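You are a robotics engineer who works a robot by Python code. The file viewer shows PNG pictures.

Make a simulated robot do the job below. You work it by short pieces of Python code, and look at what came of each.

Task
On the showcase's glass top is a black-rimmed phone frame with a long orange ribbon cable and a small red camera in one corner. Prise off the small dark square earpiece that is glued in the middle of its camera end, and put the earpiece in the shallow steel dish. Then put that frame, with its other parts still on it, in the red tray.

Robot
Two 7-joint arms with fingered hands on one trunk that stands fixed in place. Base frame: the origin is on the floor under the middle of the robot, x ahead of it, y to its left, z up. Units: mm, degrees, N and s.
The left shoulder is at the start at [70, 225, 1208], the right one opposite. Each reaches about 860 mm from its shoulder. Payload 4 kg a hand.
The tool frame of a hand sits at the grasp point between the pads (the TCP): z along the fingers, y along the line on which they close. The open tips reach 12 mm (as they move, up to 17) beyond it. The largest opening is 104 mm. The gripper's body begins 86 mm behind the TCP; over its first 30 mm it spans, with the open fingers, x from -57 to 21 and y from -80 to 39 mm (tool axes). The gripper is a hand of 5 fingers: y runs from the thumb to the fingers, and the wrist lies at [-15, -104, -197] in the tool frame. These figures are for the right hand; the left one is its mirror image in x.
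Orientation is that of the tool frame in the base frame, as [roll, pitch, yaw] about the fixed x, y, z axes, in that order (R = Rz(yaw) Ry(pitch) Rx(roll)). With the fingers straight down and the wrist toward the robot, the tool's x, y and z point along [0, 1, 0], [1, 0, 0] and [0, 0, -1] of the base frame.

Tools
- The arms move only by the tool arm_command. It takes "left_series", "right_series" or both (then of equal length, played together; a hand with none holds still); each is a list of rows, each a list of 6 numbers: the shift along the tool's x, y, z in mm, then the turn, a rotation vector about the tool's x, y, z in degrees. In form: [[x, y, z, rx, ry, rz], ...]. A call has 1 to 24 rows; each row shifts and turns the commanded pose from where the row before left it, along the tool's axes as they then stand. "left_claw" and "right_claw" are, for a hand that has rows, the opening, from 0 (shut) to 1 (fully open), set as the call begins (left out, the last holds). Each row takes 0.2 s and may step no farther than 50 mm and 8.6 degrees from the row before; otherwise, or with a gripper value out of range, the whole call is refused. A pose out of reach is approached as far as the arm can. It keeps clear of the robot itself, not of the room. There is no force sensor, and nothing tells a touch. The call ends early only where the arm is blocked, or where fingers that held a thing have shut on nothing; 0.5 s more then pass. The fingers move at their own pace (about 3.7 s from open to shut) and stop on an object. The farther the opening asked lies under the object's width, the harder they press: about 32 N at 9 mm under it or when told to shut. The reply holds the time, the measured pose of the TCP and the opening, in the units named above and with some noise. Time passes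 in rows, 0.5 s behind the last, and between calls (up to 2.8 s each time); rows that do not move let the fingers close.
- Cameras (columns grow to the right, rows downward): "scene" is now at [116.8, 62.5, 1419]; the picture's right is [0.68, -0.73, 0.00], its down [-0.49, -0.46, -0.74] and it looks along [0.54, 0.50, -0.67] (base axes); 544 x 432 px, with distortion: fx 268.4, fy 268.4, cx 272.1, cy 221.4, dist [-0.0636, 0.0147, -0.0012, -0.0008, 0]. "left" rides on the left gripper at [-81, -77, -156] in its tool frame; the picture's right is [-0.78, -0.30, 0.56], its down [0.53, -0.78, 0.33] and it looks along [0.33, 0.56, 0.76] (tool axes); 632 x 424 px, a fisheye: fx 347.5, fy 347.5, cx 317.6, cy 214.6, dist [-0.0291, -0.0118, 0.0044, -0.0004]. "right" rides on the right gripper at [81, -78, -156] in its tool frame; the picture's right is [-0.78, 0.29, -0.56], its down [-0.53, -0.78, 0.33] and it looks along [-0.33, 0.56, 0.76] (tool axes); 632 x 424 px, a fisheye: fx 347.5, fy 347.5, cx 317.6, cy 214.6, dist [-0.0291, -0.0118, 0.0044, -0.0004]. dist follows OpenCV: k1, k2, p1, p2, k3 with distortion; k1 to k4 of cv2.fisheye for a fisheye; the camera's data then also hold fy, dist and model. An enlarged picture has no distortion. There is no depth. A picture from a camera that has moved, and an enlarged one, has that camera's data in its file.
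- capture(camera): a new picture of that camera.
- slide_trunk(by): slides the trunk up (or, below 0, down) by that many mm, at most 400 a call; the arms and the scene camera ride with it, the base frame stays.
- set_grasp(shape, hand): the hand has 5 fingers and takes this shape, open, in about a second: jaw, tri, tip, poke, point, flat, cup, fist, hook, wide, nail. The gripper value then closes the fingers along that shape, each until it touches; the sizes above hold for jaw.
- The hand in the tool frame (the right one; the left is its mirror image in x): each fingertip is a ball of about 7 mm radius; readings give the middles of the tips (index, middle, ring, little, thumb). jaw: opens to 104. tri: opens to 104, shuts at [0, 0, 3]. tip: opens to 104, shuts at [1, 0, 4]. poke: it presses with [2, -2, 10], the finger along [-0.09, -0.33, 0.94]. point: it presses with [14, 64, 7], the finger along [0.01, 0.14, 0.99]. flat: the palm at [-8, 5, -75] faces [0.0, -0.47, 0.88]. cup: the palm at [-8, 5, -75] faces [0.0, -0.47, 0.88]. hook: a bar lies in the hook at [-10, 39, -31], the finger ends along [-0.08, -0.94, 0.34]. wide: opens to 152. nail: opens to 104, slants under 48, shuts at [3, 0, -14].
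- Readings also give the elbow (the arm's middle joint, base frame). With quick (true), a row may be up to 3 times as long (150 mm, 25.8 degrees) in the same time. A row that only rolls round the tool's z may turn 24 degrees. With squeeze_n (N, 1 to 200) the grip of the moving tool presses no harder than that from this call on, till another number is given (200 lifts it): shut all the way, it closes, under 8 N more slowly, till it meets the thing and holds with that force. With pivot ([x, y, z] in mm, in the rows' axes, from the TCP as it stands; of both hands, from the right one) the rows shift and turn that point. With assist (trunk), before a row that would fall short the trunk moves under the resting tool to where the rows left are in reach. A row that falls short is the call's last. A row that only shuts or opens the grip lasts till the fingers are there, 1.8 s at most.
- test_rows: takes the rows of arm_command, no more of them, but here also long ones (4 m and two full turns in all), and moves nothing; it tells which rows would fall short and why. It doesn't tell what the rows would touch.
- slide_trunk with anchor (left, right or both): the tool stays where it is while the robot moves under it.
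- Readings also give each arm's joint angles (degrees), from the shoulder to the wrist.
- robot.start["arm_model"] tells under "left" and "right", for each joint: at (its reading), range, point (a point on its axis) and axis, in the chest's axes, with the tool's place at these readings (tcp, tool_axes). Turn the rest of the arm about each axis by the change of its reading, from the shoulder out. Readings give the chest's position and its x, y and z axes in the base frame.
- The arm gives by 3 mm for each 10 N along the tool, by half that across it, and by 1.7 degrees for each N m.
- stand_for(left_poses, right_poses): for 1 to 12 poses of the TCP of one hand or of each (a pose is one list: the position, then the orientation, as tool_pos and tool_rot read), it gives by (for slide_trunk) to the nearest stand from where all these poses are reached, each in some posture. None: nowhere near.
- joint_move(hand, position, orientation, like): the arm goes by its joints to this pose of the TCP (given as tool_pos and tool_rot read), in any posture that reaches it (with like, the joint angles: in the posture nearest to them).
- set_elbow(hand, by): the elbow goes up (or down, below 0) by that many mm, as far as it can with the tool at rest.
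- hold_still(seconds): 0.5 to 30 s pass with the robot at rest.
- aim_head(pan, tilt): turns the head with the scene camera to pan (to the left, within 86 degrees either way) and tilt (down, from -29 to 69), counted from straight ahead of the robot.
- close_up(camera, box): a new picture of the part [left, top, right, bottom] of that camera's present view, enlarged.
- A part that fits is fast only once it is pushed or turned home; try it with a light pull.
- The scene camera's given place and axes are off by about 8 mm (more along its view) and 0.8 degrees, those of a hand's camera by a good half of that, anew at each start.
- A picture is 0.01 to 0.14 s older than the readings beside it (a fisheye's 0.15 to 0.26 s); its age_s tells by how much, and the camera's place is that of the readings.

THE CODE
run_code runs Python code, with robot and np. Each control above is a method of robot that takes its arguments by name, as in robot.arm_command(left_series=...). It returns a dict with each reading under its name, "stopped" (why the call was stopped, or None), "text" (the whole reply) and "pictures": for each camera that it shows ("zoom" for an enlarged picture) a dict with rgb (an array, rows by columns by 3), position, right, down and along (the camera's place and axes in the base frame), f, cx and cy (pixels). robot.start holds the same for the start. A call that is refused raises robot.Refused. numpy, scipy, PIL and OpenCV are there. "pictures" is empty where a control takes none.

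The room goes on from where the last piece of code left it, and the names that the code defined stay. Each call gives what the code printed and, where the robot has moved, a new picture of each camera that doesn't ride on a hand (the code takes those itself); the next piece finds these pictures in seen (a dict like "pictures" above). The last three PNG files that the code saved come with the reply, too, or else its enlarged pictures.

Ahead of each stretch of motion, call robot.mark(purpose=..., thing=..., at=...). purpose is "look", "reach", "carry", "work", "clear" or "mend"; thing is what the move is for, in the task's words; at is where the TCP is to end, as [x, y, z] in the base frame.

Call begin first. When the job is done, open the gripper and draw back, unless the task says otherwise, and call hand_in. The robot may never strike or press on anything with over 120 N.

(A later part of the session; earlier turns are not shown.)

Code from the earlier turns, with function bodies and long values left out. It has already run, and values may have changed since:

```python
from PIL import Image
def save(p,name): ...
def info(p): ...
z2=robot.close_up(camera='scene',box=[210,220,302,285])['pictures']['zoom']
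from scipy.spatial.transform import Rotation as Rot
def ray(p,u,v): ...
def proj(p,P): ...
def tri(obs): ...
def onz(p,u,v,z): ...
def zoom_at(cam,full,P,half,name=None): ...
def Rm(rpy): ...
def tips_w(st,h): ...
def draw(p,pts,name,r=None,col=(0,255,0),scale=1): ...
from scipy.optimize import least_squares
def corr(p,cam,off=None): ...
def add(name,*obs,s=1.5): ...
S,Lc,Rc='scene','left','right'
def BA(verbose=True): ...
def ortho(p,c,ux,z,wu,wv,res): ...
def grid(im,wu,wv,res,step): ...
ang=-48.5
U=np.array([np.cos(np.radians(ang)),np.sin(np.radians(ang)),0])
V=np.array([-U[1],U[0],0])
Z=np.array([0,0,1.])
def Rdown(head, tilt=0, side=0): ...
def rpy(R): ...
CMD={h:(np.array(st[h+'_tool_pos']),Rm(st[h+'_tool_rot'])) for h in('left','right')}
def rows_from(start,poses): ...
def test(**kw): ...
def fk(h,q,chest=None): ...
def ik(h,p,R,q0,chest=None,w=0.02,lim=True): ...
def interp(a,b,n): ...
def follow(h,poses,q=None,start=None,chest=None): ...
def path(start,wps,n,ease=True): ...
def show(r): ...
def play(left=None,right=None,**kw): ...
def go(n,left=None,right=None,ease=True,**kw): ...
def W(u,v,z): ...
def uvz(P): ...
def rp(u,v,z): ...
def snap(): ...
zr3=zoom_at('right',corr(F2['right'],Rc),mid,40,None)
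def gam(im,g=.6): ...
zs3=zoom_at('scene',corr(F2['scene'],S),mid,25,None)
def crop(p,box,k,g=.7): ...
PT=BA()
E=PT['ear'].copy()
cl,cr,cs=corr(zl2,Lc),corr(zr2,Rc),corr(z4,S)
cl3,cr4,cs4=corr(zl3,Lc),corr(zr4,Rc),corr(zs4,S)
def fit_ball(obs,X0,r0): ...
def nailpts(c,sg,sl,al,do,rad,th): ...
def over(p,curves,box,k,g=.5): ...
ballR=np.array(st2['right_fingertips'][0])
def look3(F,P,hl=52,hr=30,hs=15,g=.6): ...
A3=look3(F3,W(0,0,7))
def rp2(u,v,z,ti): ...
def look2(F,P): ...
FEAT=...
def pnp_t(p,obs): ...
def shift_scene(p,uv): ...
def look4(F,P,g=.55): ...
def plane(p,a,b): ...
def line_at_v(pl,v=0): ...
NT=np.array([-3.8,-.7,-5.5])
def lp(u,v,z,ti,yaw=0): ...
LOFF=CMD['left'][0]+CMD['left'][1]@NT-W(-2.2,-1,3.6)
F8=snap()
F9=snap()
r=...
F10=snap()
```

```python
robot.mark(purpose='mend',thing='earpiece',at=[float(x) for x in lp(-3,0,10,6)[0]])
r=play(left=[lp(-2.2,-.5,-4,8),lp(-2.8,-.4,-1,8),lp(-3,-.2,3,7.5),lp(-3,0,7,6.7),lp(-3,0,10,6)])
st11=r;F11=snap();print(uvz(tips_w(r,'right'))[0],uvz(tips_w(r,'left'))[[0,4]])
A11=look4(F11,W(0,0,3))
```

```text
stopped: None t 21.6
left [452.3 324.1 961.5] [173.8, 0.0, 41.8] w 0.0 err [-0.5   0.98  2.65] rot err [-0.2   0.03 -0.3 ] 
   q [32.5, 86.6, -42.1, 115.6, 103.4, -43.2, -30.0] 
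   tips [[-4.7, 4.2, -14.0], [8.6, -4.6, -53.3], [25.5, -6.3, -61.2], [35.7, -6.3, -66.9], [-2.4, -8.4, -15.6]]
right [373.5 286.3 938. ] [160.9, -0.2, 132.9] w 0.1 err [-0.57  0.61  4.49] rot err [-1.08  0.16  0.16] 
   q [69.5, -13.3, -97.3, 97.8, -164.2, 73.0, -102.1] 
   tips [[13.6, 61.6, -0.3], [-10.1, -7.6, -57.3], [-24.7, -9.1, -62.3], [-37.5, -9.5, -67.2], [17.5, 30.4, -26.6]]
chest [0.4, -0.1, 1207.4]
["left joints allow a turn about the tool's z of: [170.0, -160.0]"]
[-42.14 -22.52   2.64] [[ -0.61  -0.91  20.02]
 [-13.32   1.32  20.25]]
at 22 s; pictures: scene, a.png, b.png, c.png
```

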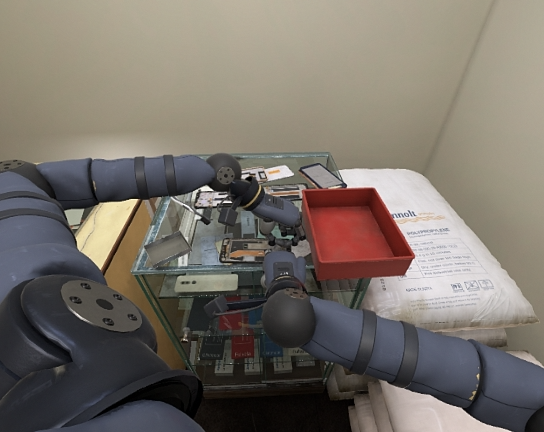

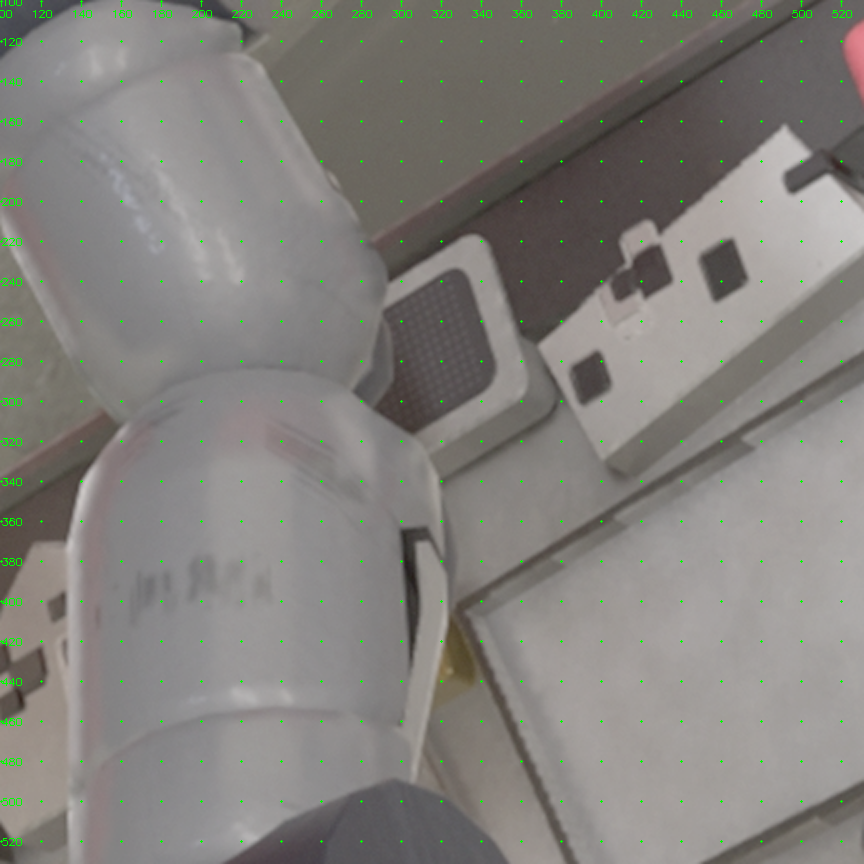

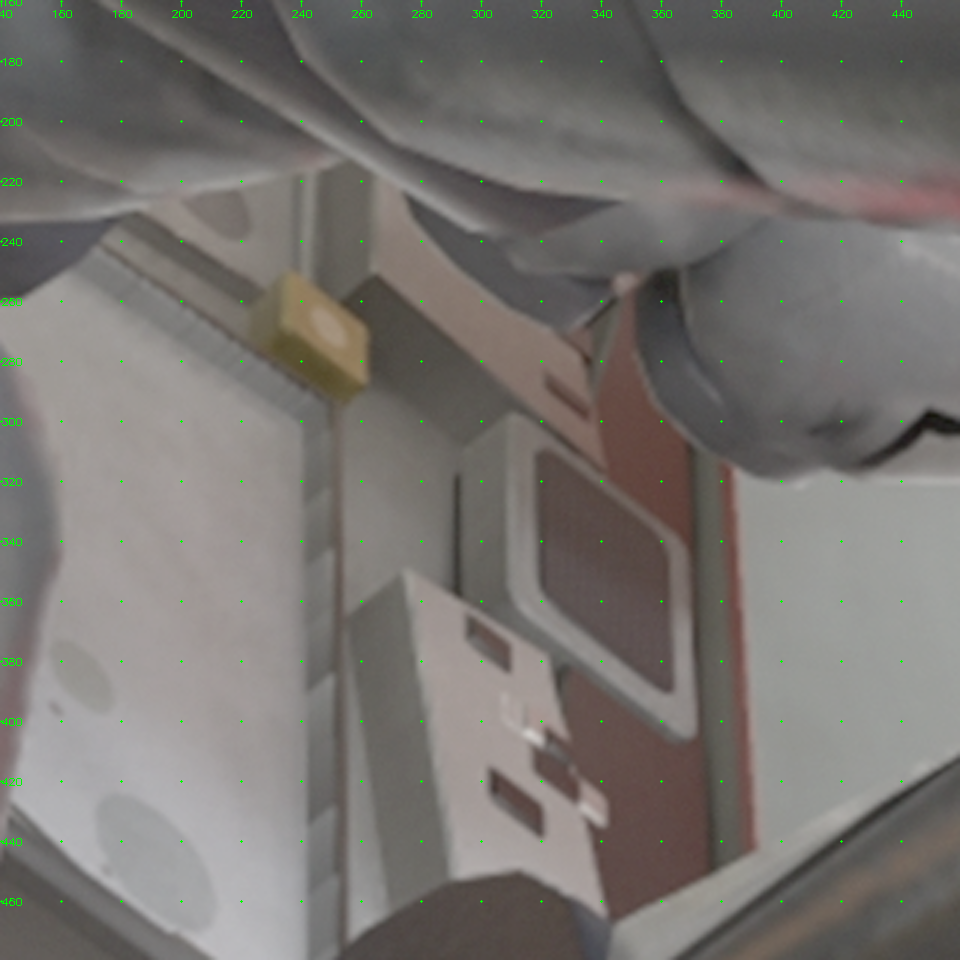

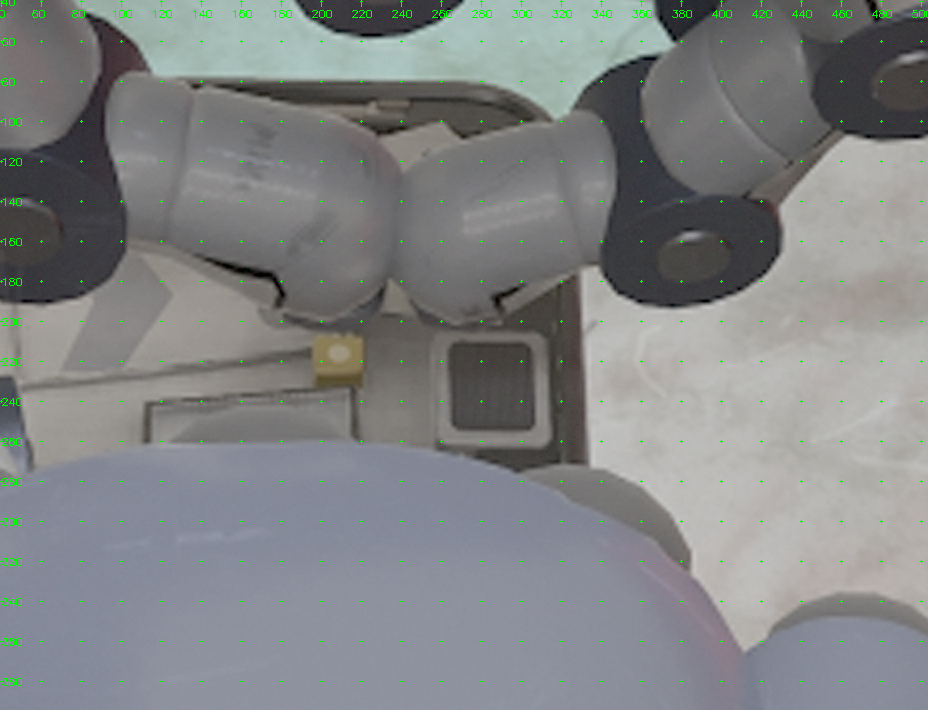

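```python
robot.mark(purpose='reach',thing='earpiece',at=[float(x) for x in lp(1.4,0,1.5,6)[0]])
r=go(5,left=[lp(1.4,0,1.5,6)],left_claw=10/104,squeeze_n=5)
st12=r;F12=snap();print(uvz(tips_w(r,'right'))[0],uvz(tips_w(r,'left'))[[0,4]])
A12=look4(F12,W(2,0,5))
```

```text
stopped: None t 23.1
left [455.8 321.  953. ] [173.8, 0.0, 41.8] w 10.6 err [0.09 1.18 2.65] rot err [-0.2   0.03 -0.3 ] 
   q [32.2, 85.0, -42.5, 114.8, 101.9, -42.9, -29.7] 
   tips [[-3.3, 12.9, -13.1], [8.3, -3.9, -48.2], [25.0, -6.8, -56.6], [36.0, -8.6, -61.7], [-1.9, -13.4, -14.7]]
right [374.  286.2 937.4] [161.0, -0.3, 132.9] w 96.1 err [-0.07  0.51  3.89] rot err [-0.98  0.25  0.19] 
   q [69.5, -13.3, -97.3, 97.7, -164.1, 73.0, -102.1] 
   tips [[13.3, 63.0, -0.3], [-10.1, -7.6, -57.3], [-24.7, -9.1, -62.3], [-37.5, -9.5, -67.2], [17.5, 30.4, -26.6]]
chest [0.4, 0.4, 1205.5]
["left joints allow a turn about the tool's z of: [170.0, -160.0]"]
[-41.43 -20.85   2.41] [[ 12.77   1.1   11.57]
 [-13.55   2.37  10.32]]
at 23 s; pictures: scene, a.png, b.png, c.png
```

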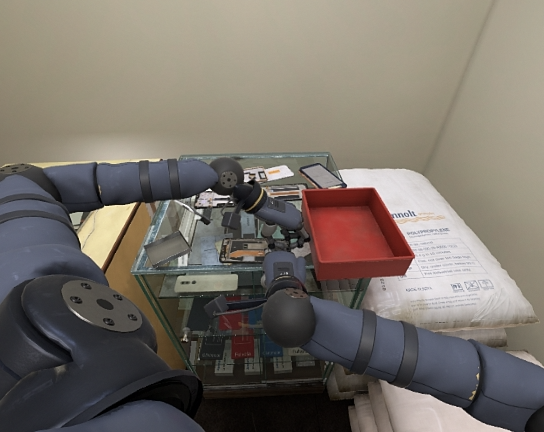

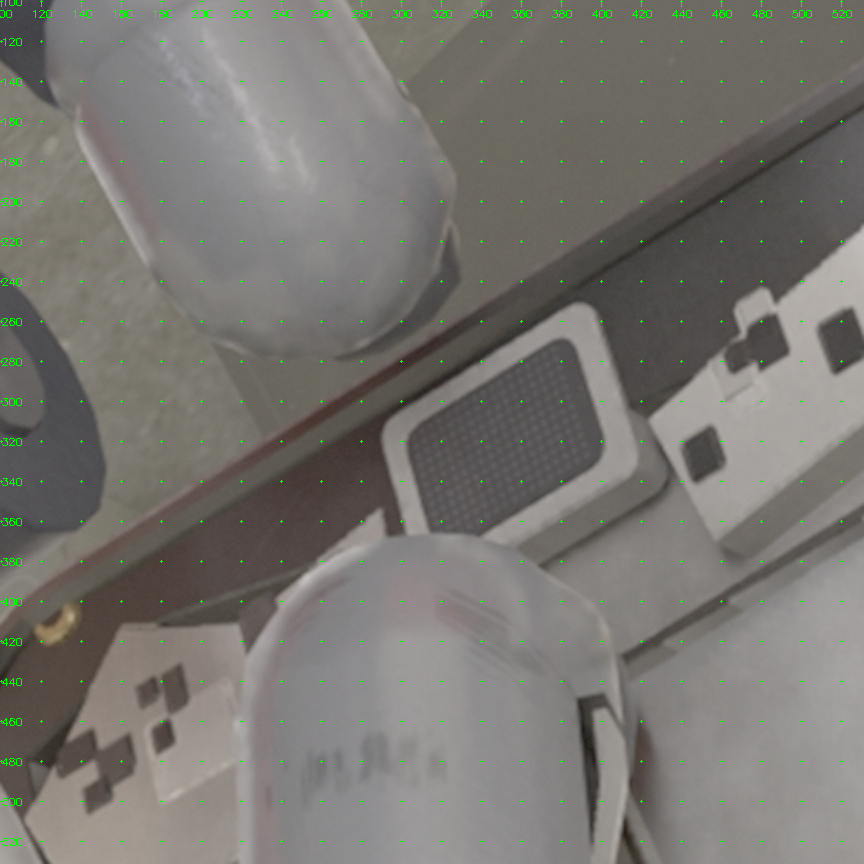

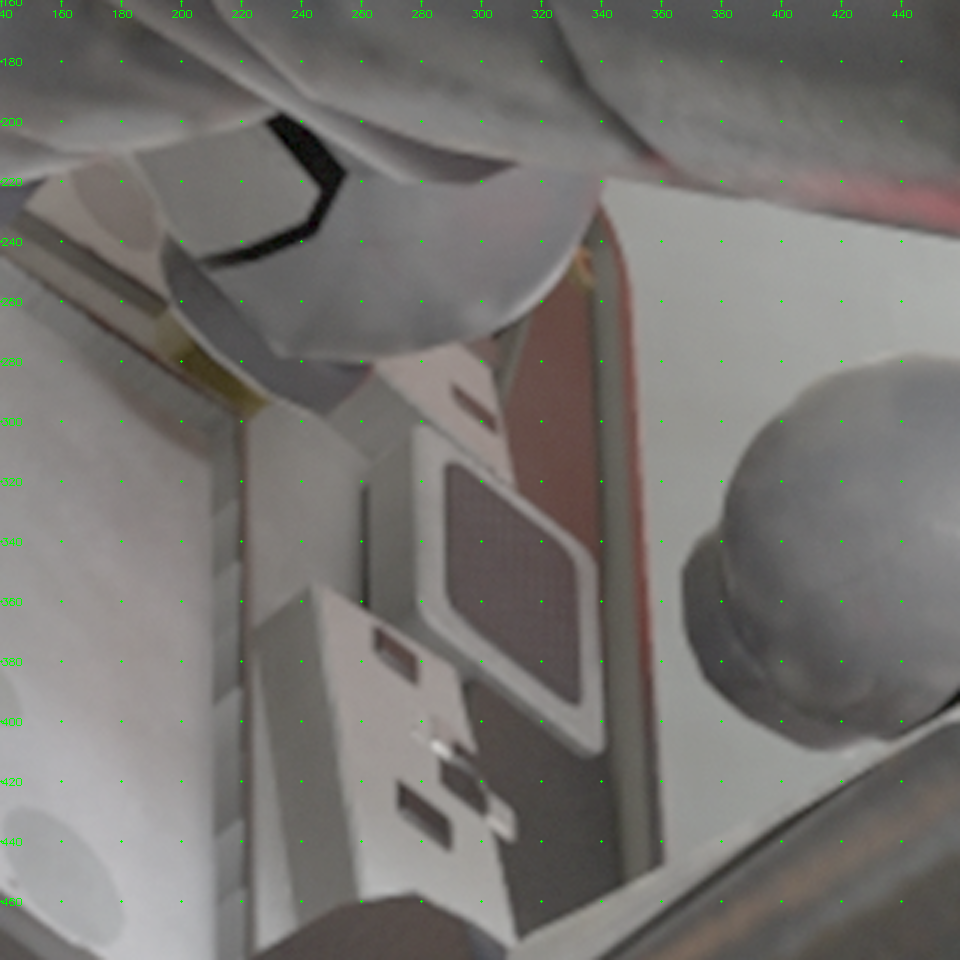

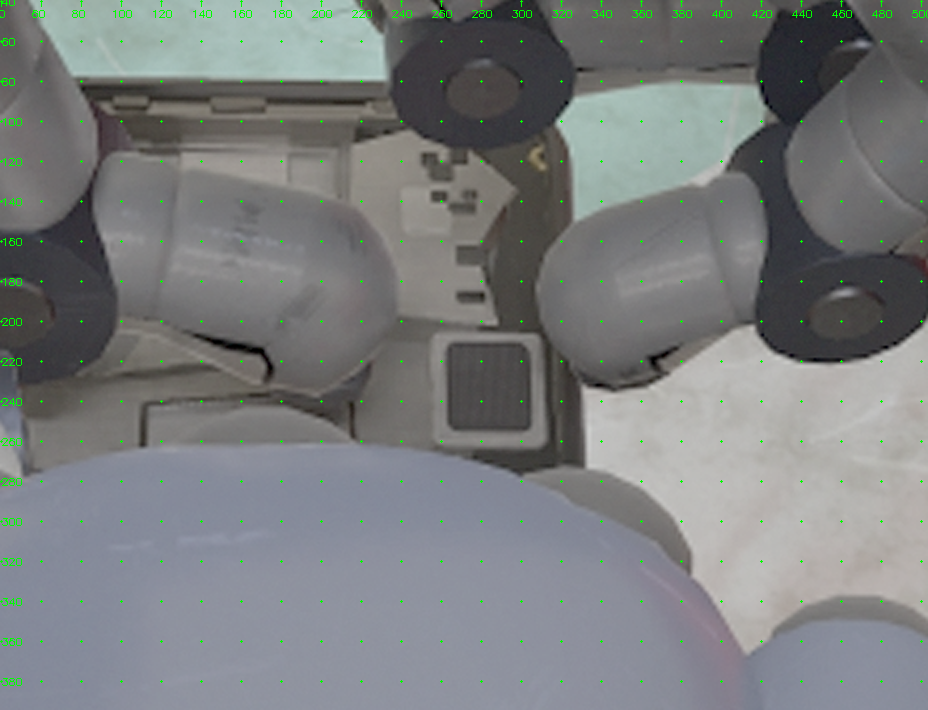

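```python
a=pnp_t(A12[0],{'chip':(451,326),'chip2':(521,269),'bF1':(458,369),'bF2':(424,308),'small':(180,467),'screw':(127,411)})
b=pnp_t(A12[1],{'chip':(271.5,378),'chip2':(281,432),'bF1':(243.5,354),'bF2':(291.5,381),'screw':(334,249)})
def shift_to(p,obs):
    q=dict(p);d=np.mean([np.array(uv)-proj(p,FEAT[n])[0] for n,uv in obs.items()],0);q['cx']=p['cx']+d[0];q['cy']=p['cy']+d[1];return q
c=shift_to(A12[2],{'small':(259,137.5),'screw':(309,118)})
bi=fit_ball([(a,[(200,263),(225,276),(262,278),(318,235),(327,195)]),(b,[(380,335),(385,313),(405,290),(440,278)]),(c,[(307,186),(311,166),(327,148),(313,206)])],W(13,0,10),7);print('index ball',uvz(bi[0]),bi[1:])
bt=fit_ball([(a,[(235,410),(268,378),(312,366),(360,375),(395,400)]),(b,[(340,225),(328,252),(305,270),(275,278)]),(c,[(239,182),(234,160),(216,141),(232,207)])],W(-12,0,10),8);print('thumb ball',uvz(bt[0]),bt[1:])
print('ear',uvz(tri([(a,352,319),(b,310.5,354),(c,284,232.5)])[0]))
def disc(x):
    cc=W(*x[:3]);R=Rot.from_rotvec(V*x[3]+U*x[4],degrees=True).as_matrix();t=np.linspace(0,2*np.pi,49)
    return [cc+(k*x[6]/2*Z+x[5]*(np.outer(np.cos(t),U)+np.outer(np.sin(t),V)))@R.T for k in(-1,1)]
def fit_disc(obs,x0):
    x0=np.array(x0,float)
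    def f(x):
        P=np.vstack(disc(x));r=[]
        for p,pts in obs:
            from scipy.spatial import ConvexHull
            eq=ConvexHull(proj(p,P)).equations
            r+= [np.max(eq[:,:2]@np.array(q)+eq[:,2]) for q in pts]
        return np.r_[r,(x-x0)/np.array([5,5,5,10,5,.5,.3])]
    so=least_squares(f,x0,diff_step=None);return so.x,np.std(so.fun)
xi,e=fit_disc([(a,[(268,279),(290,276),(315,261),(329,240),(328,218)]),(b,[(372,340),(367,352),(368,372),(378,390),(395,403),(410,409)]),(c,[(322,221),(328,230),(345,234),(362,231)])],[13,0,4,-20,0,4,1.6]);print(xi,e)
P=uvz(np.vstack(disc(xi)));print('lead',P[P[:,0].argmin()],'low',P[P[:,2].argmin()])
xt,e=fit_disc([(b,[(195,238),(194,252),(203,270),(222,287),(245,297),(257,293),(264,283)]),(c,[(225,222),(221,232),(205,239),(185,238)]),(a,[(417,460),(416,445)])],[-10,0,2,18,0,4.4,1.6]);print(xt,e)
P=uvz(np.vstack(disc(xt)));print('lead',P[P[:,0].argmax()],'low',P[P[:,2].argmin()])
Image.fromarray(over(b,disc(xi)+disc(xt),[140,160,460,480],3)).save('a.png')
```

```text
cam [-86.14 -72.44 136.69] shift [ 1.59 -0.39 -0.45] res 0.7098764994832701
cam [-105.24 -203.52  103.83] shift [-2.24 -1.93 -1.46] res 0.46530638791402973
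index ball [14.04  0.88  9.24] (np.float64(7.046277942400103), np.float64(0.16678844926921013))
thumb ball [-11.62   1.69   8.53] (np.float64(7.818773490906924), np.float64(0.2348527084896466))
ear [ 3.77 -0.71 -0.27]
[ 13.92   1.44   4.3  -16.27   7.43   5.07   1.6 ] 1.1795364543405895
lead [8.84 1.43 3.65] low [ 9.69 -0.3   1.98]
[-10.04   0.47   1.69  -2.76  -3.55   4.32   1.36] 0.9025836532759203
lead [-5.7   0.44  1.22] low [-12.63   3.85   0.68]
at 23 s; pictures: a.png
```

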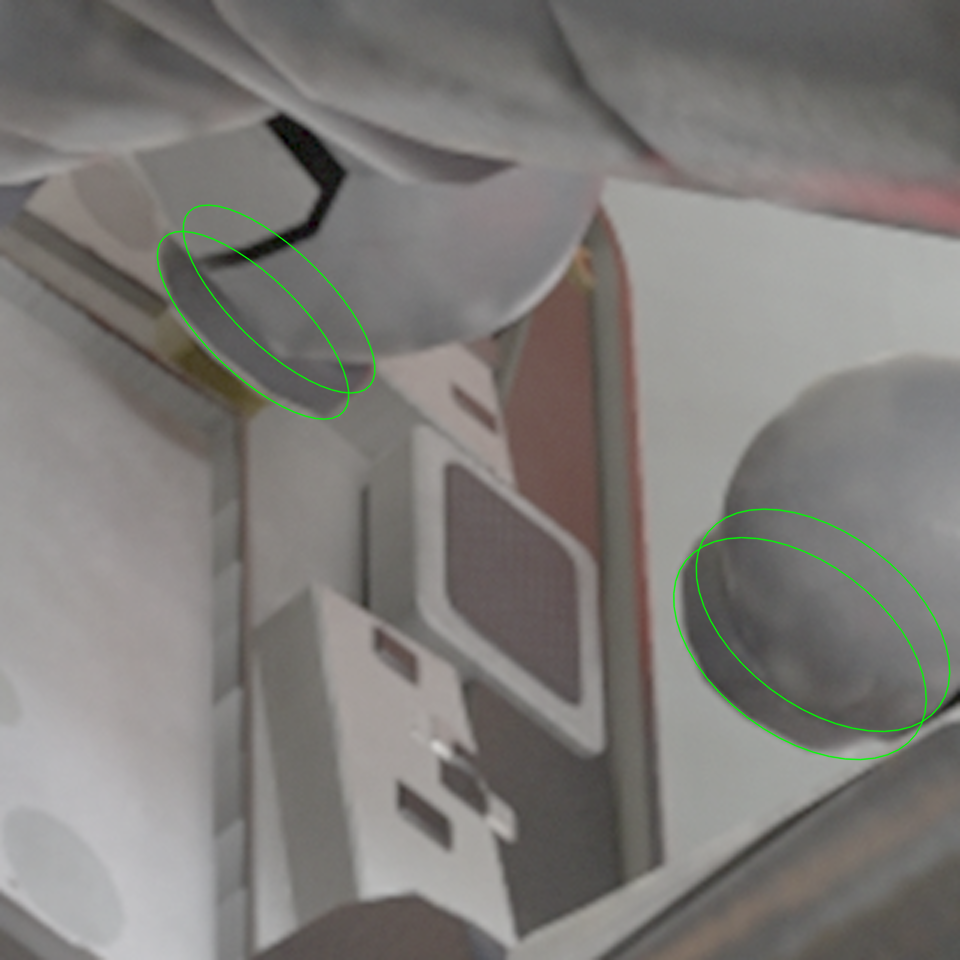

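```python
robot.mark(purpose='work',thing='earpiece',at=[float(x) for x in lp(-8,-1.5,-3.9,1)[0]])
r=play(left=[lp(1.7,-1.1,.3,6),lp(1.8,-1.5,-1.1,6),lp(1.5,-1.5,-2,6),lp(.3,-1.5,-2.4,5.7),lp(-1.4,-1.5,-2.8,5),lp(-3.3,-1.5,-3.1,4),lp(-5.2,-1.5,-3.4,3),lp(-6.9,-1.5,-3.7,1.8),lp(-8,-1.5,-3.9,1)])
st13=r;F13=snap();print(uvz(tips_w(r,'right'))[0],uvz(tips_w(r,'left'))[[0,4]])
A13=look4(F13,W(-4,0,5))
```

```text
stopped: None t 25.2
left [448.7 325.4 949.1] [178.4, -0.2, 41.5] w 10.9 err [ 0.65 -0.83  4.24] rot err [-0.6  0.2  0. ] 
   q [33.7, 84.1, -42.2, 115.3, 97.6, -48.6, -25.8] 
   tips [[-2.8, 13.9, -13.3], [8.3, -3.9, -48.2], [25.0, -6.8, -56.6], [36.0, -8.6, -61.7], [-1.9, -13.4, -14.7]]
right [373.1 286.  937.8] [161.0, -0.3, 133.1] w 0.1 err [-0.97  0.31  4.29] rot err [-0.98  0.32  0.  ] 
   q [69.5, -13.3, -97.3, 97.7, -164.1, 72.9, -102.2] 
   tips [[12.3, 62.4, -0.3], [-10.1, -7.6, -57.3], [-24.7, -9.1, -62.3], [-37.5, -9.5, -67.2], [17.5, 30.4, -26.6]]
chest [-1.7, -0.5, 1208.0]
["left joints allow a turn about the tool's z of: [170.0, -160.0]"]
[-41.07 -22.25   2.61] [[  6.87  -0.91   6.92]
 [-20.46  -0.01   7.56]]
at 25 s; pictures: scene, a.png, b.png, c.png
```

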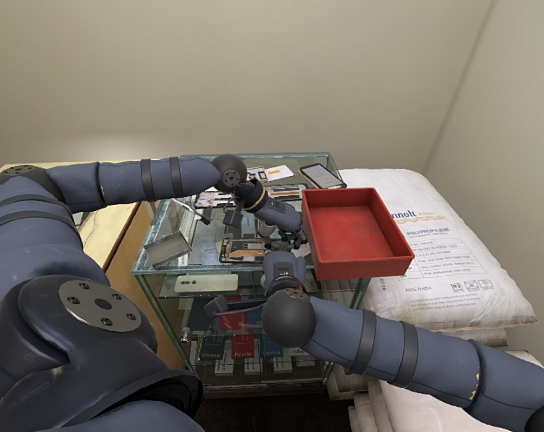

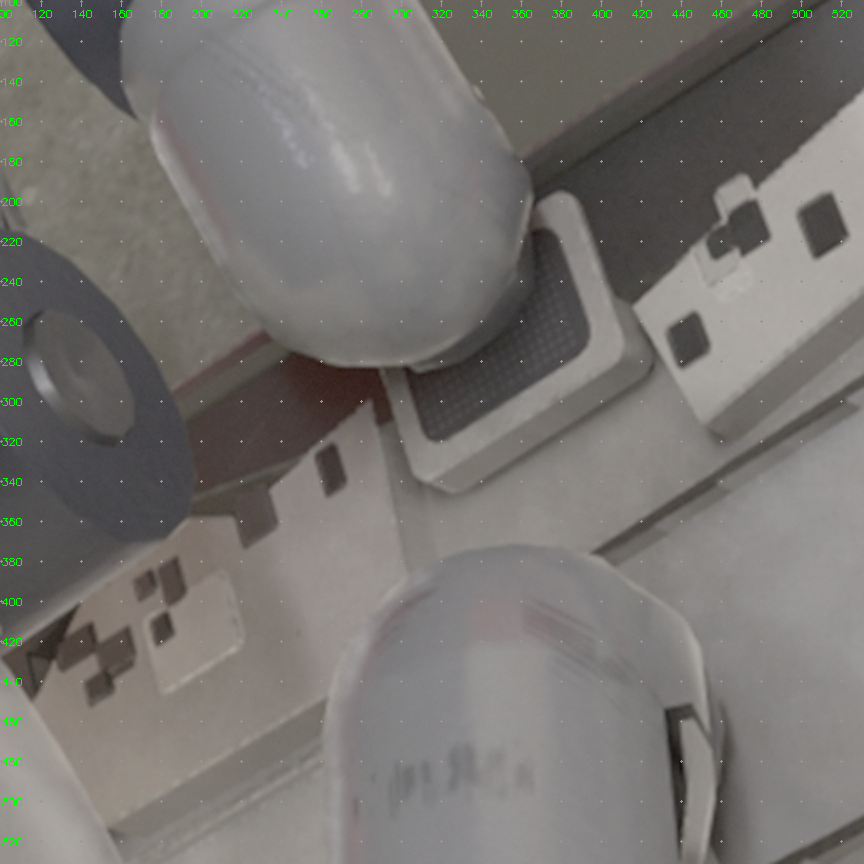

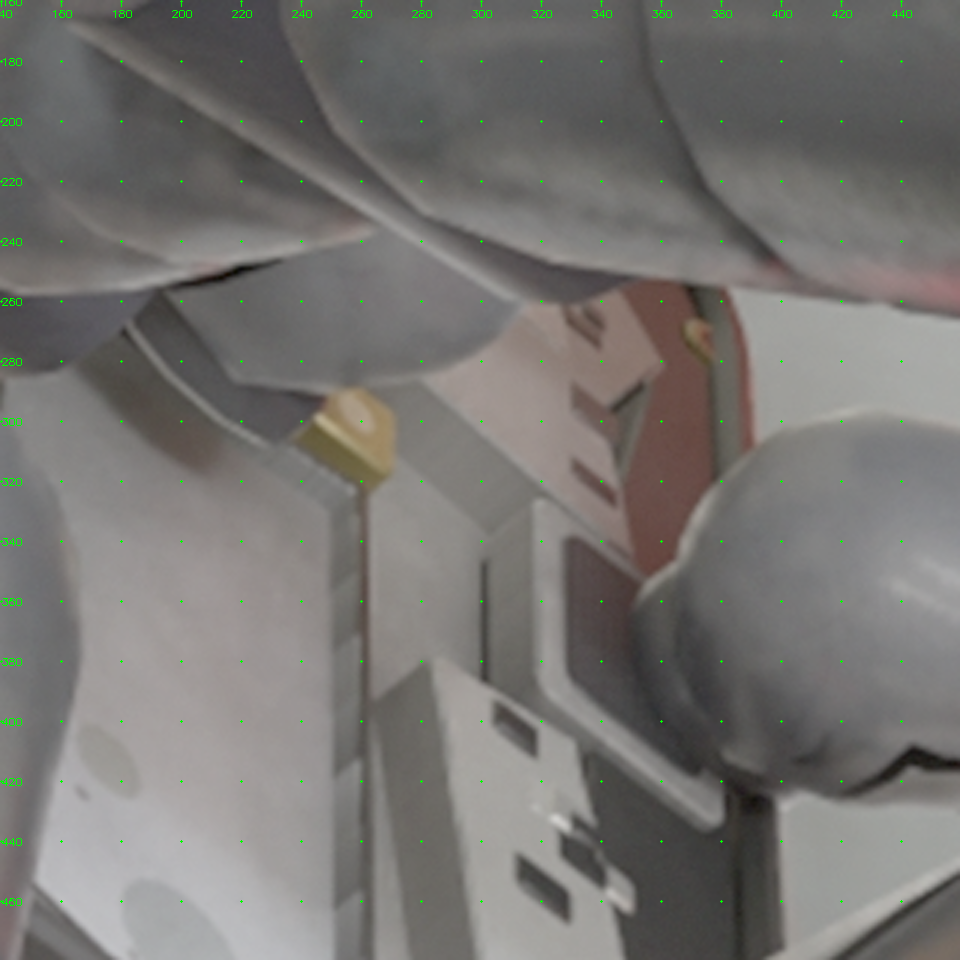

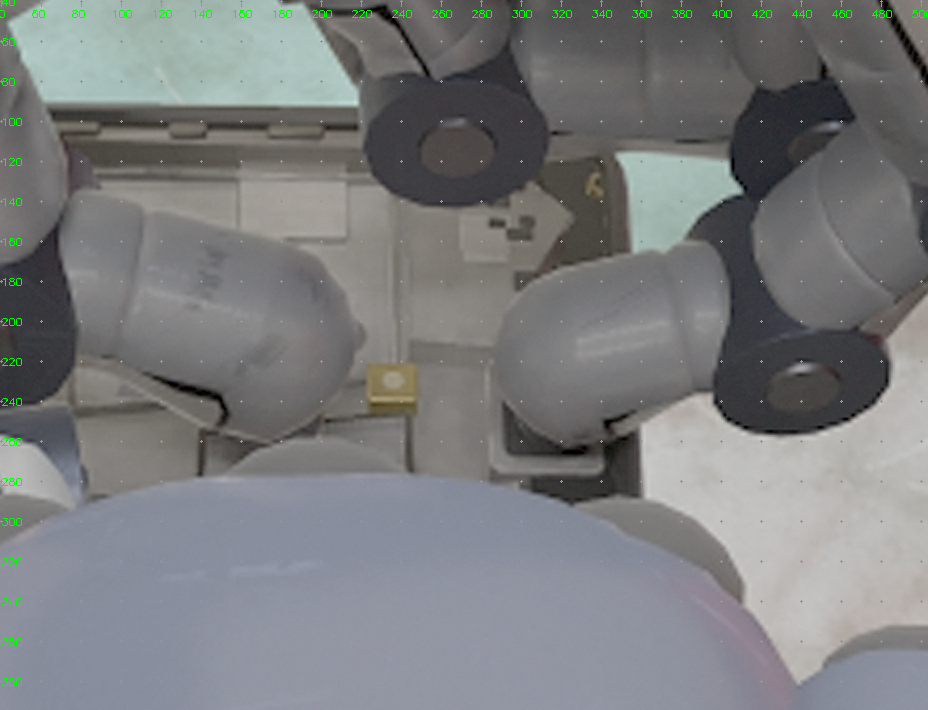

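```python
X,e=tri([(A3[1],177,91),(A3[2],55,173),(corr(zr3,Rc),719-632,107)][:2]);print('IP cap st3',uvz(X),e)
X,e=tri([(corr(zr3,Rc),719-632,107),(corr(zs3,S),113.3,219.8)]);print('IP cap st2',uvz(X),e,'ball [-18.57 -0.2 65.67]')
X,e=tri([(cr4,530,472),(cs4,499,220)]);print('DIP cap st2',uvz(X),e,'ball [13.93 -1.05 64.83]')
X,e=tri([(corr(zr3,Rc),719-632,107),(corr(zs3,S),113.3,219.8),(cl,82,577)]);print('IP cap st2 3v',uvz(X),e)
a=pnp_t(A13[0],{'chip':(443,269),'chip2':(510,212),'bF1':(452,313),'bF2':(415,251),'small':(180,413)})
b=pnp_t(A13[1],{'chip':(311.5,402.5),'chip2':(320.5,456),'bF1':(283,378),'bF2':(331,405),'screw':(372,273),'brass':(258,297)})
c=shift_to(A13[2],{'small':(288,151),'screw':(337,131),'brass':(235,229)})
bi=fit_ball([(a,[(238,267),(262,280),(298,282),(356,240),(365,200)]),(b,[(365,352),(370,332),(390,309),(425,296)]),(c,[(286,219),(290,199),(306,181),(292,239)])],W(8,0,7),7);print('index ball',uvz(bi[0]),bi[1:])
bt=fit_ball([(a,[(278,415),(310,384),(355,372),(402,381),(437,406)]),(b,[(312,262),(298,280),(270,288)]),(c,[(218,207),(213,185),(195,166),(211,232)])],W(-20,0,6),8);print('thumb ball',uvz(bt[0]),bt[1:])
for n,o in {'camc1':[(cl,433,197),(cr,905-632,432)],'cam top c':[(cl,395,138),(cr,974-632,428)],'cam top d':[(cl,457,100),(cr,960-632,457)],'cam top a':[(cl,424,190),(cr,927-632,397)]}.items():
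    X,e=tri(o);print(n,uvz(X),e)
```

```text
IP cap st3 [-33.08  -7.15  24.45] [0.2, 0.2]
IP cap st2 [-39.93  -8.67  73.4 ] [0.0, 0.0] ball [-18.57 -0.2 65.67]
DIP cap st2 [30.92 -6.74 67.29] [0.4, 0.4] ball [13.93 -1.05 64.83]
IP cap st2 3v [-40.27  -6.96  72.24] [0.4, 0.5, 0.6]
cam [-81.25 -74.77 140.69] shift [ 3.41  1.02 -1.76] res 0.7908148981120916
cam [-104.87 -204.59  103.93] shift [-1.64 -2.   -1.66] res 0.8135257593000461
index ball [ 5.83 -2.29  8.49] (np.float64(6.235258247541072), np.float64(0.370725242525037))
thumb ball [-18.52  -1.69   9.11] (np.float64(7.601974698269003), np.float64(0.41515743035495006))
camc1 [ -0.2  -25.44  -8.68] [0.7, 0.7]
cam top c [  6.16 -26.19  -1.12] [0.1, 0.1]
cam top d [  6.09 -34.74  -0.32] [0.1, 0.1]
cam top a [ -1.3  -26.58  -0.86] [0.2, 0.2]
at 25 s; pictures: none, as the robot has not moved
```

```python
def rp3(u,v,z,hd,ti):
    R=Rdown(hd,ti);return (W(u,v,z)-R@ballR,R)
Rp=[CMD['right']]+path(CMD['right'],[rp3(-41,-30,18,43,17),rp3(-28,-110,32,46,15),rp3(80,-180,58,54,14),rp3(237,-200,85,62,14)],17)
Lp=[lp(-8,-1.5,1,1),lp(-8,-1.5,6,1),lp(-8,-1.5,9.5,1),lp(-8,-1.5,12,1,1)]
Lp+=path(Lp[-1],[lp(-6,-1,15,0,35),lp(2.3,-.5,5,-3,88)],14)
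print(np.abs(np.array(rows_from(CMD['left'],Lp))).max(0),np.linalg.norm(np.array(rows_from(CMD['right'],Rp))[:,:3],axis=1))
for a_,b_ in zip(Lp,Rp): print(uvz(a_[0]+a_[1]@[-81,-77,-156]),uvz(b_[0]+b_[1]@ballR))
r=test(left=Lp,right=Rp)
```

```text
[1.37 0.26 5.   0.51 0.26 7.98] [ 0.    5.99 13.63 14.39 29.45 35.27 28.62 31.29 32.84 32.47 30.26 29.93
 30.88 31.86 28.44 21.09 13.38  5.53]
[-87.41 -79.   148.55] [-41.  -21.7  -3.7]
[-87.41 -79.   153.55] [-41.16 -22.91   1.91]
[-87.41 -79.   157.05] [-41.13 -27.11  14.26]
[-86.06 -80.37 159.55] [-40.99 -38.79  21.73]
[-83.67 -82.51 159.88] [-40.55 -67.7   26.41]
[-77.62 -87.41 160.65] [ -33.57 -101.88   30.21]
[-67.3  -94.23 161.69] [ -14.89 -121.62   35.78]
[ -52.86 -101.22  162.76] [   8.76 -139.15   41.81]
[ -37.51 -106.04  163.51] [  34.83 -155.64   47.9 ]
[ -21.59 -108.63  163.96] [  61.47 -170.55   53.87]
[  -5.25 -108.89  164.06] [  86.98 -183.24   59.54]
[  11.22 -106.81  163.79] [ 113.57 -192.62   64.98]
[  27.43 -102.45  163.13] [ 142.06 -198.67   70.24]
[ 43.02 -95.93 162.08] [ 172.02 -201.73   75.29]
[ 57.64 -87.4  160.61] [ 199.   -202.22   79.5 ]
[ 68.05 -79.56 159.18] [ 219.04 -201.43   82.46]
[ 74.16 -74.12 158.14] [ 231.75 -200.48   84.27]
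[ 76.57 -71.77 157.69] [ 237. -200.   85.]
every row is in reach
left fingertips at the last pose, as now bent (base frame): [[462.0, 327.0, 969.0], [444.0, 327.0, 1003.0], [432.0, 338.0, 1012.0], [424.0, 346.0, 1018.0], [443.0, 312.0, 971.0]]
right fingertips at the last pose, as now bent (base frame): [[458.0, 10.0, 1042.0], [440.0, -73.0, 1080.0], [452.0, -83.0, 1085.0], [461.0, -91.0, 1089.0], [436.0, -22.0, 1060.0]]
at 25 s; pictures: scene
```

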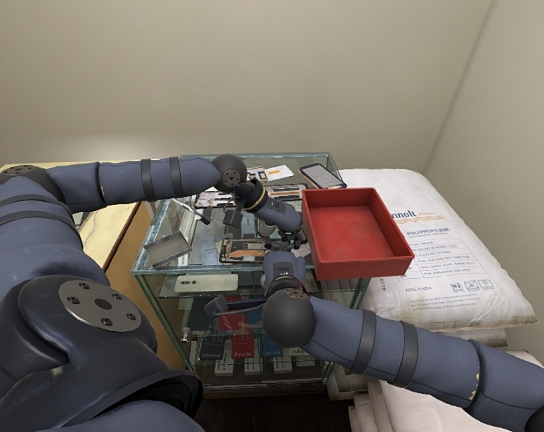

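```python
robot.mark(purpose='mend',thing='earpiece',at=[float(x) for x in Lp[-1][0]])
r=play(left=Lp,right=Rp,left_claw=12.3/104)
st14=r;F14=snap();print(uvz(tips_w(r,'left'))[[0,4]])
a=zoom_at('left',corr(F14['left'],Lc),W(0,-8,4),60);Image.fromarray(crop(a,[40,40,592,592],2,.55)).save('a.png')
b=zoom_at('right',corr(F14['right'],Rc),W(0,-8,6),18);Image.fromarray(crop(b,[140,140,500,500],3,.55)).save('b.png')
Image.fromarray(np.hstack([F14['left']['rgb'],F14['right']['rgb']])).save('c.png')
A14=corr(a,Lc),corr(b,Rc)
```

```text
stopped: None t 29.3
left [450.1 321.6 954.4] [-176.8, -0.2, 129.5] w 11.9 err [-0.05  1.15  0.68] rot err [ 0.2   0.2  -0.01] 
   q [41.6, 64.2, -45.3, 130.1, 40.2, -103.1, 88.2] 
   tips [[-2.8, 13.9, -13.3], [8.3, -3.9, -48.2], [25.0, -6.8, -56.6], [36.0, -8.6, -61.7], [-2.2, -14.3, -15.0]]
right [ 440.6  -49.3 1027.5] [165.7, -0.2, 151.8] w 0.1 err [-1.66  0.8   1.12] rot err [-0.3   0.15  0.24] 
   q [88.4, 54.3, -91.4, 128.2, -107.5, 39.0, -160.2] 
   tips [[13.7, 62.4, -0.4], [-10.1, -7.6, -57.3], [-24.7, -9.1, -62.3], [-37.5, -9.5, -67.2], [17.5, 30.4, -26.6]]
chest [0.0, 0.1, 1208.3]
["left joints allow a turn about the tool's z of: [250.0, -80.0]", "right joints allow a turn about the tool's z of: [340.0, 0.0]"]
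[[  0.47  14.99  11.04]
 [ -1.09 -13.04  14.32]]
at 29 s; pictures: scene, a.png, b.png, c.png
```

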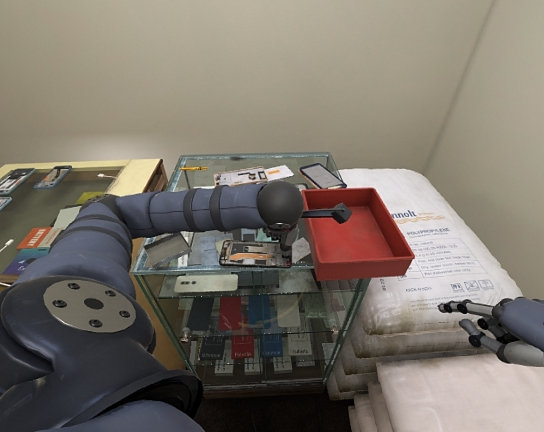

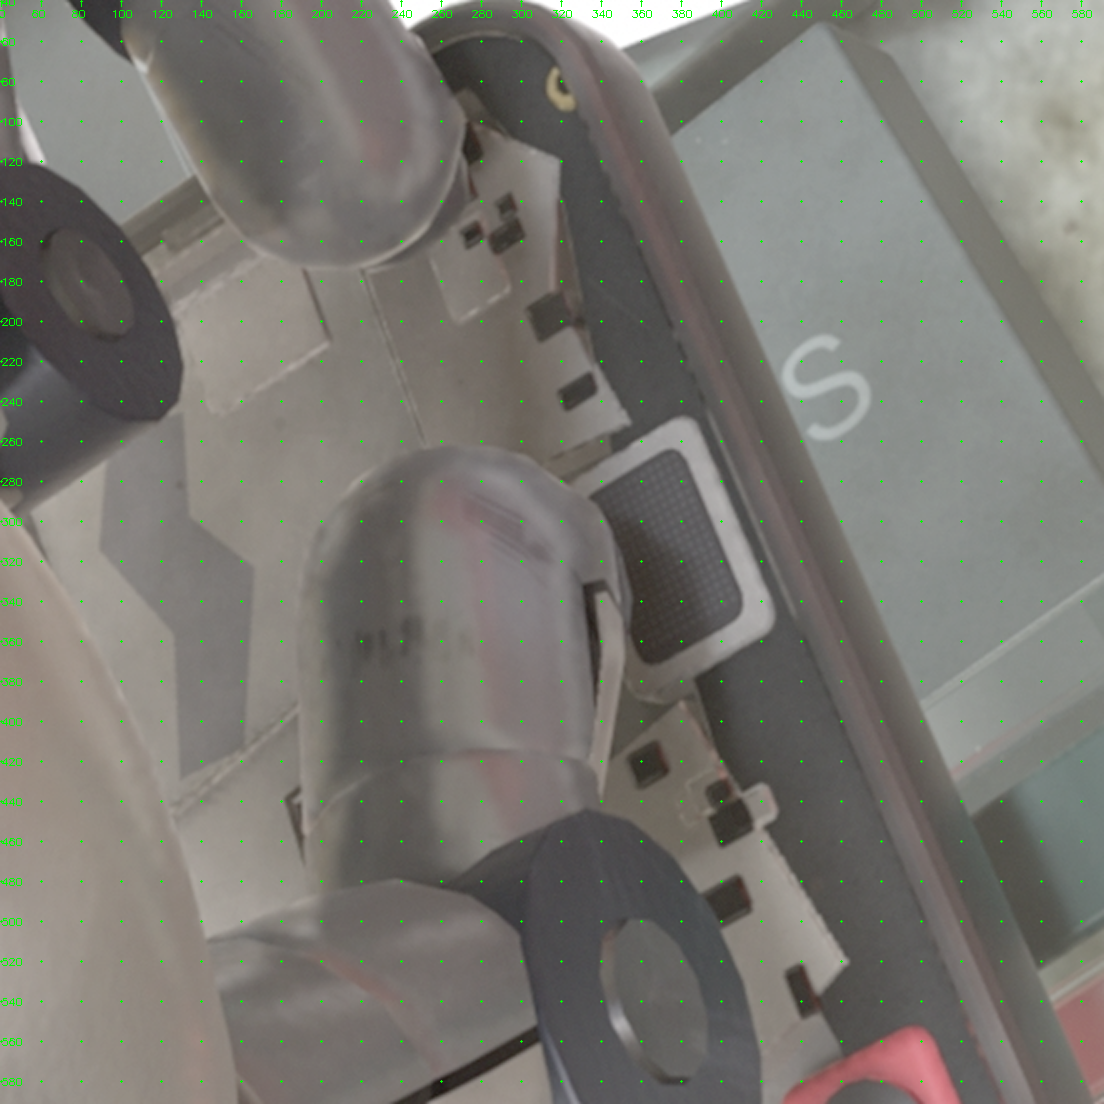

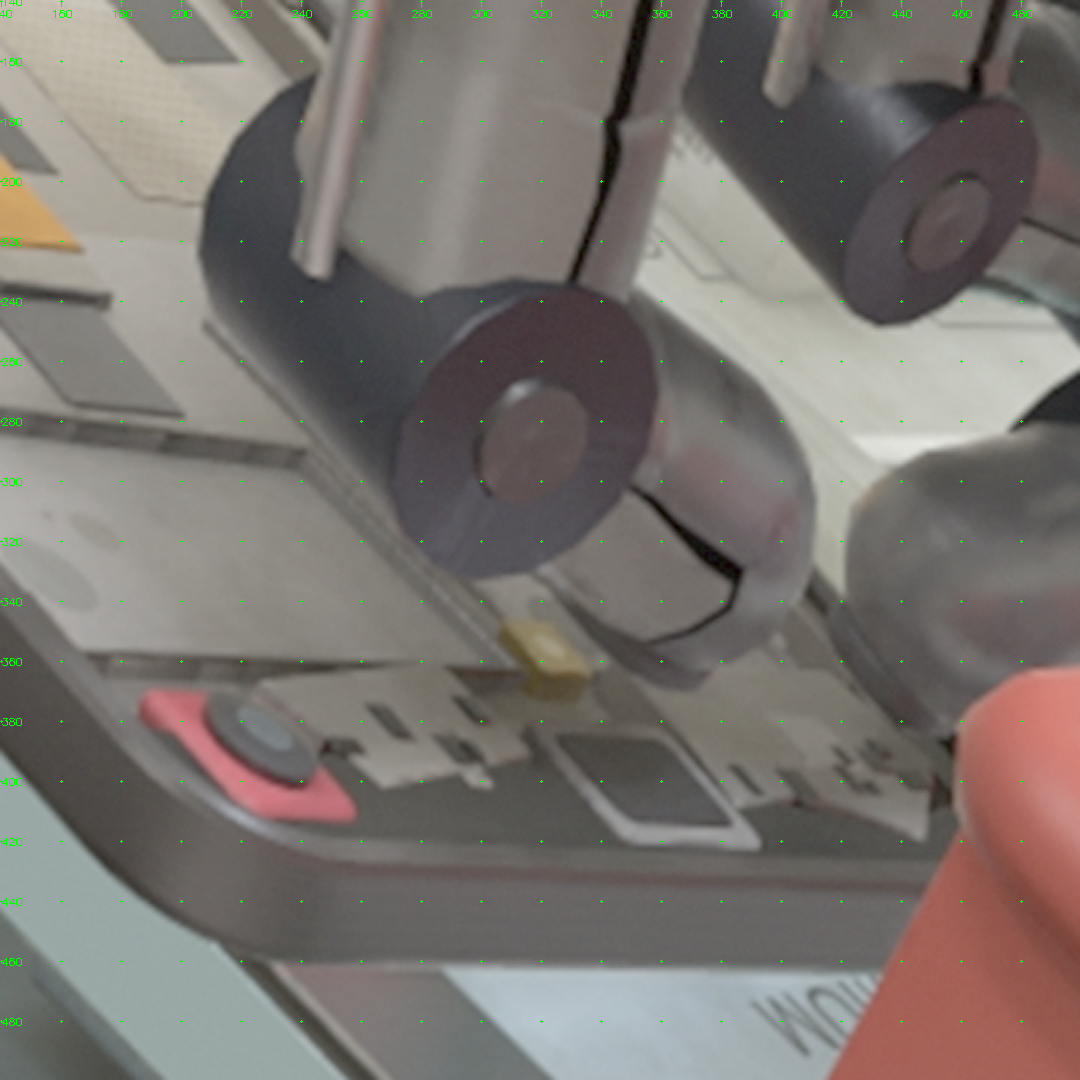

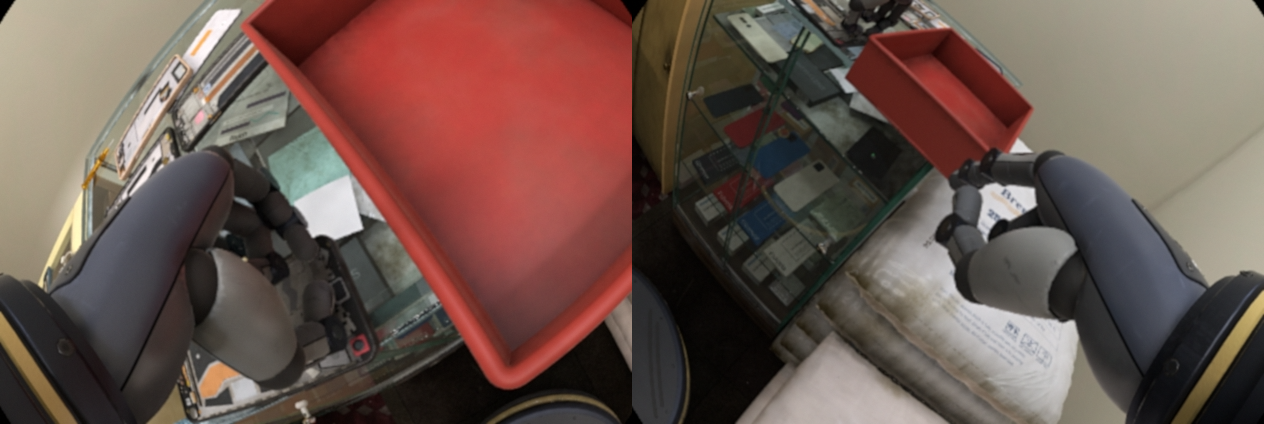

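```python
FEAT['lens']=PT['cam']
a=pnp_t(A14[0],{'chip':(363,421),'chip2':(402,490),'bF2':(381,390),'small':(275,157),'screw':(321,83)})
b=pnp_t(A14[1],{'chip':(297,376),'chip2':(270,380),'bF2':(316,391),'small':(425,392),'brass':(322,356),'lens':(228,383)})
b=shift_to(A14[1],{'chip':(297,376),'chip2':(270,380),'bF2':(316,391),'brass':(322,356),'lens':(228,383)})
bi=fit_ball([(a,[(155,155),(175,168),(208,173),(260,138),(271,100)]),(b,[(422,325),(426,307),(440,294),(426,345)])],W(1,15,10),7);print('index ball',uvz(bi[0]),bi[1:])
bt=fit_ball([(a,[(203,302),(232,273),(272,262),(315,272),(342,298)]),(b,[(412,312),(408,287),(396,267),(405,338),(388,357)])],W(0,-13,12),8);print('thumb ball',uvz(bt[0]),bt[1:])
print('ear',[uvz(onz(a,u,v,E[2]-.3)) for u,v in((384,246),(428,351),(362,392))],uvz(onz(b,357,399,E[2]-.1)))
# same fingertips by their known places in the left camera
def ball1(p,pts,r,X0):
    def f(x):
        o=[]
        for u,v in pts:
            c_,d=ray(p,u,v);w=x-c_;o.append(np.linalg.norm(w-d*(w@d))-r)
        return o+[0.3*(np.linalg.norm(x-p['position'])-X0)]
    o,d=ray(p,*np.mean(pts,0));return least_squares(f,o+d*X0+(p['down']*(-3 if r<7.5 else 3))).x
di=np.linalg.norm(np.array([14.04,.88,9.24])-[-86.14,-72.44,136.69])+.4;dt=np.linalg.norm(np.array([-11.62,1.69,8.53])-[-86.14,-72.44,136.69])-.3
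print(uvz(ball1(a,[(155,155),(175,168),(208,173),(260,138),(271,100)],7.04,di)),uvz(ball1(a,[(203,302),(232,273),(272,262),(315,272),(342,298)],7.85,dt)))
```

```text
cam [ 71.74 -57.24 152.36] shift [ 0.21 11.18 -0.89] res 2.276693513589035
cam [ 218.71 -359.35  194.02] shift [-16.45  23.52 -10.17] res 2.455624494739618
index ball [ 1.49 23.79 11.82] (np.float64(6.876294717440593), np.float64(0.17415332493288027))
thumb ball [-0.19 -3.96 14.86] (np.float64(8.190344079827097), np.float64(0.09561639167613051))
ear [array([ 8.22,  4.89, -0.3 ]), array([ 7.77, -6.85, -0.3 ]), array([-0.63, -6.8 , -0.3 ])] [ 3.9   0.09 -0.1 ]
[ 0.81 24.54 10.75] [-0.52 -3.07 13.74]
at 29 s; pictures: none, as the robot has not moved
```

```python
zl=zoom_at('left',corr(F14['left'],Lc),W(0,-22,0),80);Image.fromarray(crop(zl,[40,40,592,592],2,.55)).save('a.png')
z2b=robot.close_up(camera='scene',box=[210,220,302,285])['pictures']['zoom']
wu,wv=(-170,40),(-75,50)
Image.fromarray(np.vstack([grid(gam(ortho(corr(p,S),E,U[:2],E[2]-2.5,wu,wv,.2)),wu,wv,.2,10) for p in(z2,z2b)])).save('b.png')
def frame_fit(obs):
    def T(x,P): return E+Rot.from_euler('z',x[2],degrees=True).apply(P-E)+x[0]*U+x[1]*V+x[3]*Z
    def f(x): return np.r_[np.concatenate([proj(p,T(x,FEAT[n]))[0]-uv for p,o in obs for n,uv in o.items()]),x[3]/1.5]
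    so=least_squares(f,np.zeros(4));print('frame du,dv,yaw,dz',so.x,'res',np.std(so.fun));return so.x
oL={'chip':(363,421),'chip2':(402,490),'bF2':(381,390),'small':(275,157),'screw':(321,83)}
oR={'chip':(297,376),'chip2':(270,380),'bF2':(316,391),'brass':(322,356),'lens':(228,383)}
xL=frame_fit([(A14[0],oL)]);xR=frame_fit([(A14[1],oR)]);xB=frame_fit([(A14[0],oL),(A14[1],oR)])
```

```text
frame du,dv,yaw,dz [ -0.44 -10.99  -1.13   0.43] res 0.8845412501542335
frame du,dv,yaw,dz [ 3.78 -3.19 -1.76 -1.23] res 0.77108571958913
frame du,dv,yaw,dz [  2.74 -11.1    3.47   2.54] res 15.908158087924479
at 29 s; pictures: a.png, b.png
```

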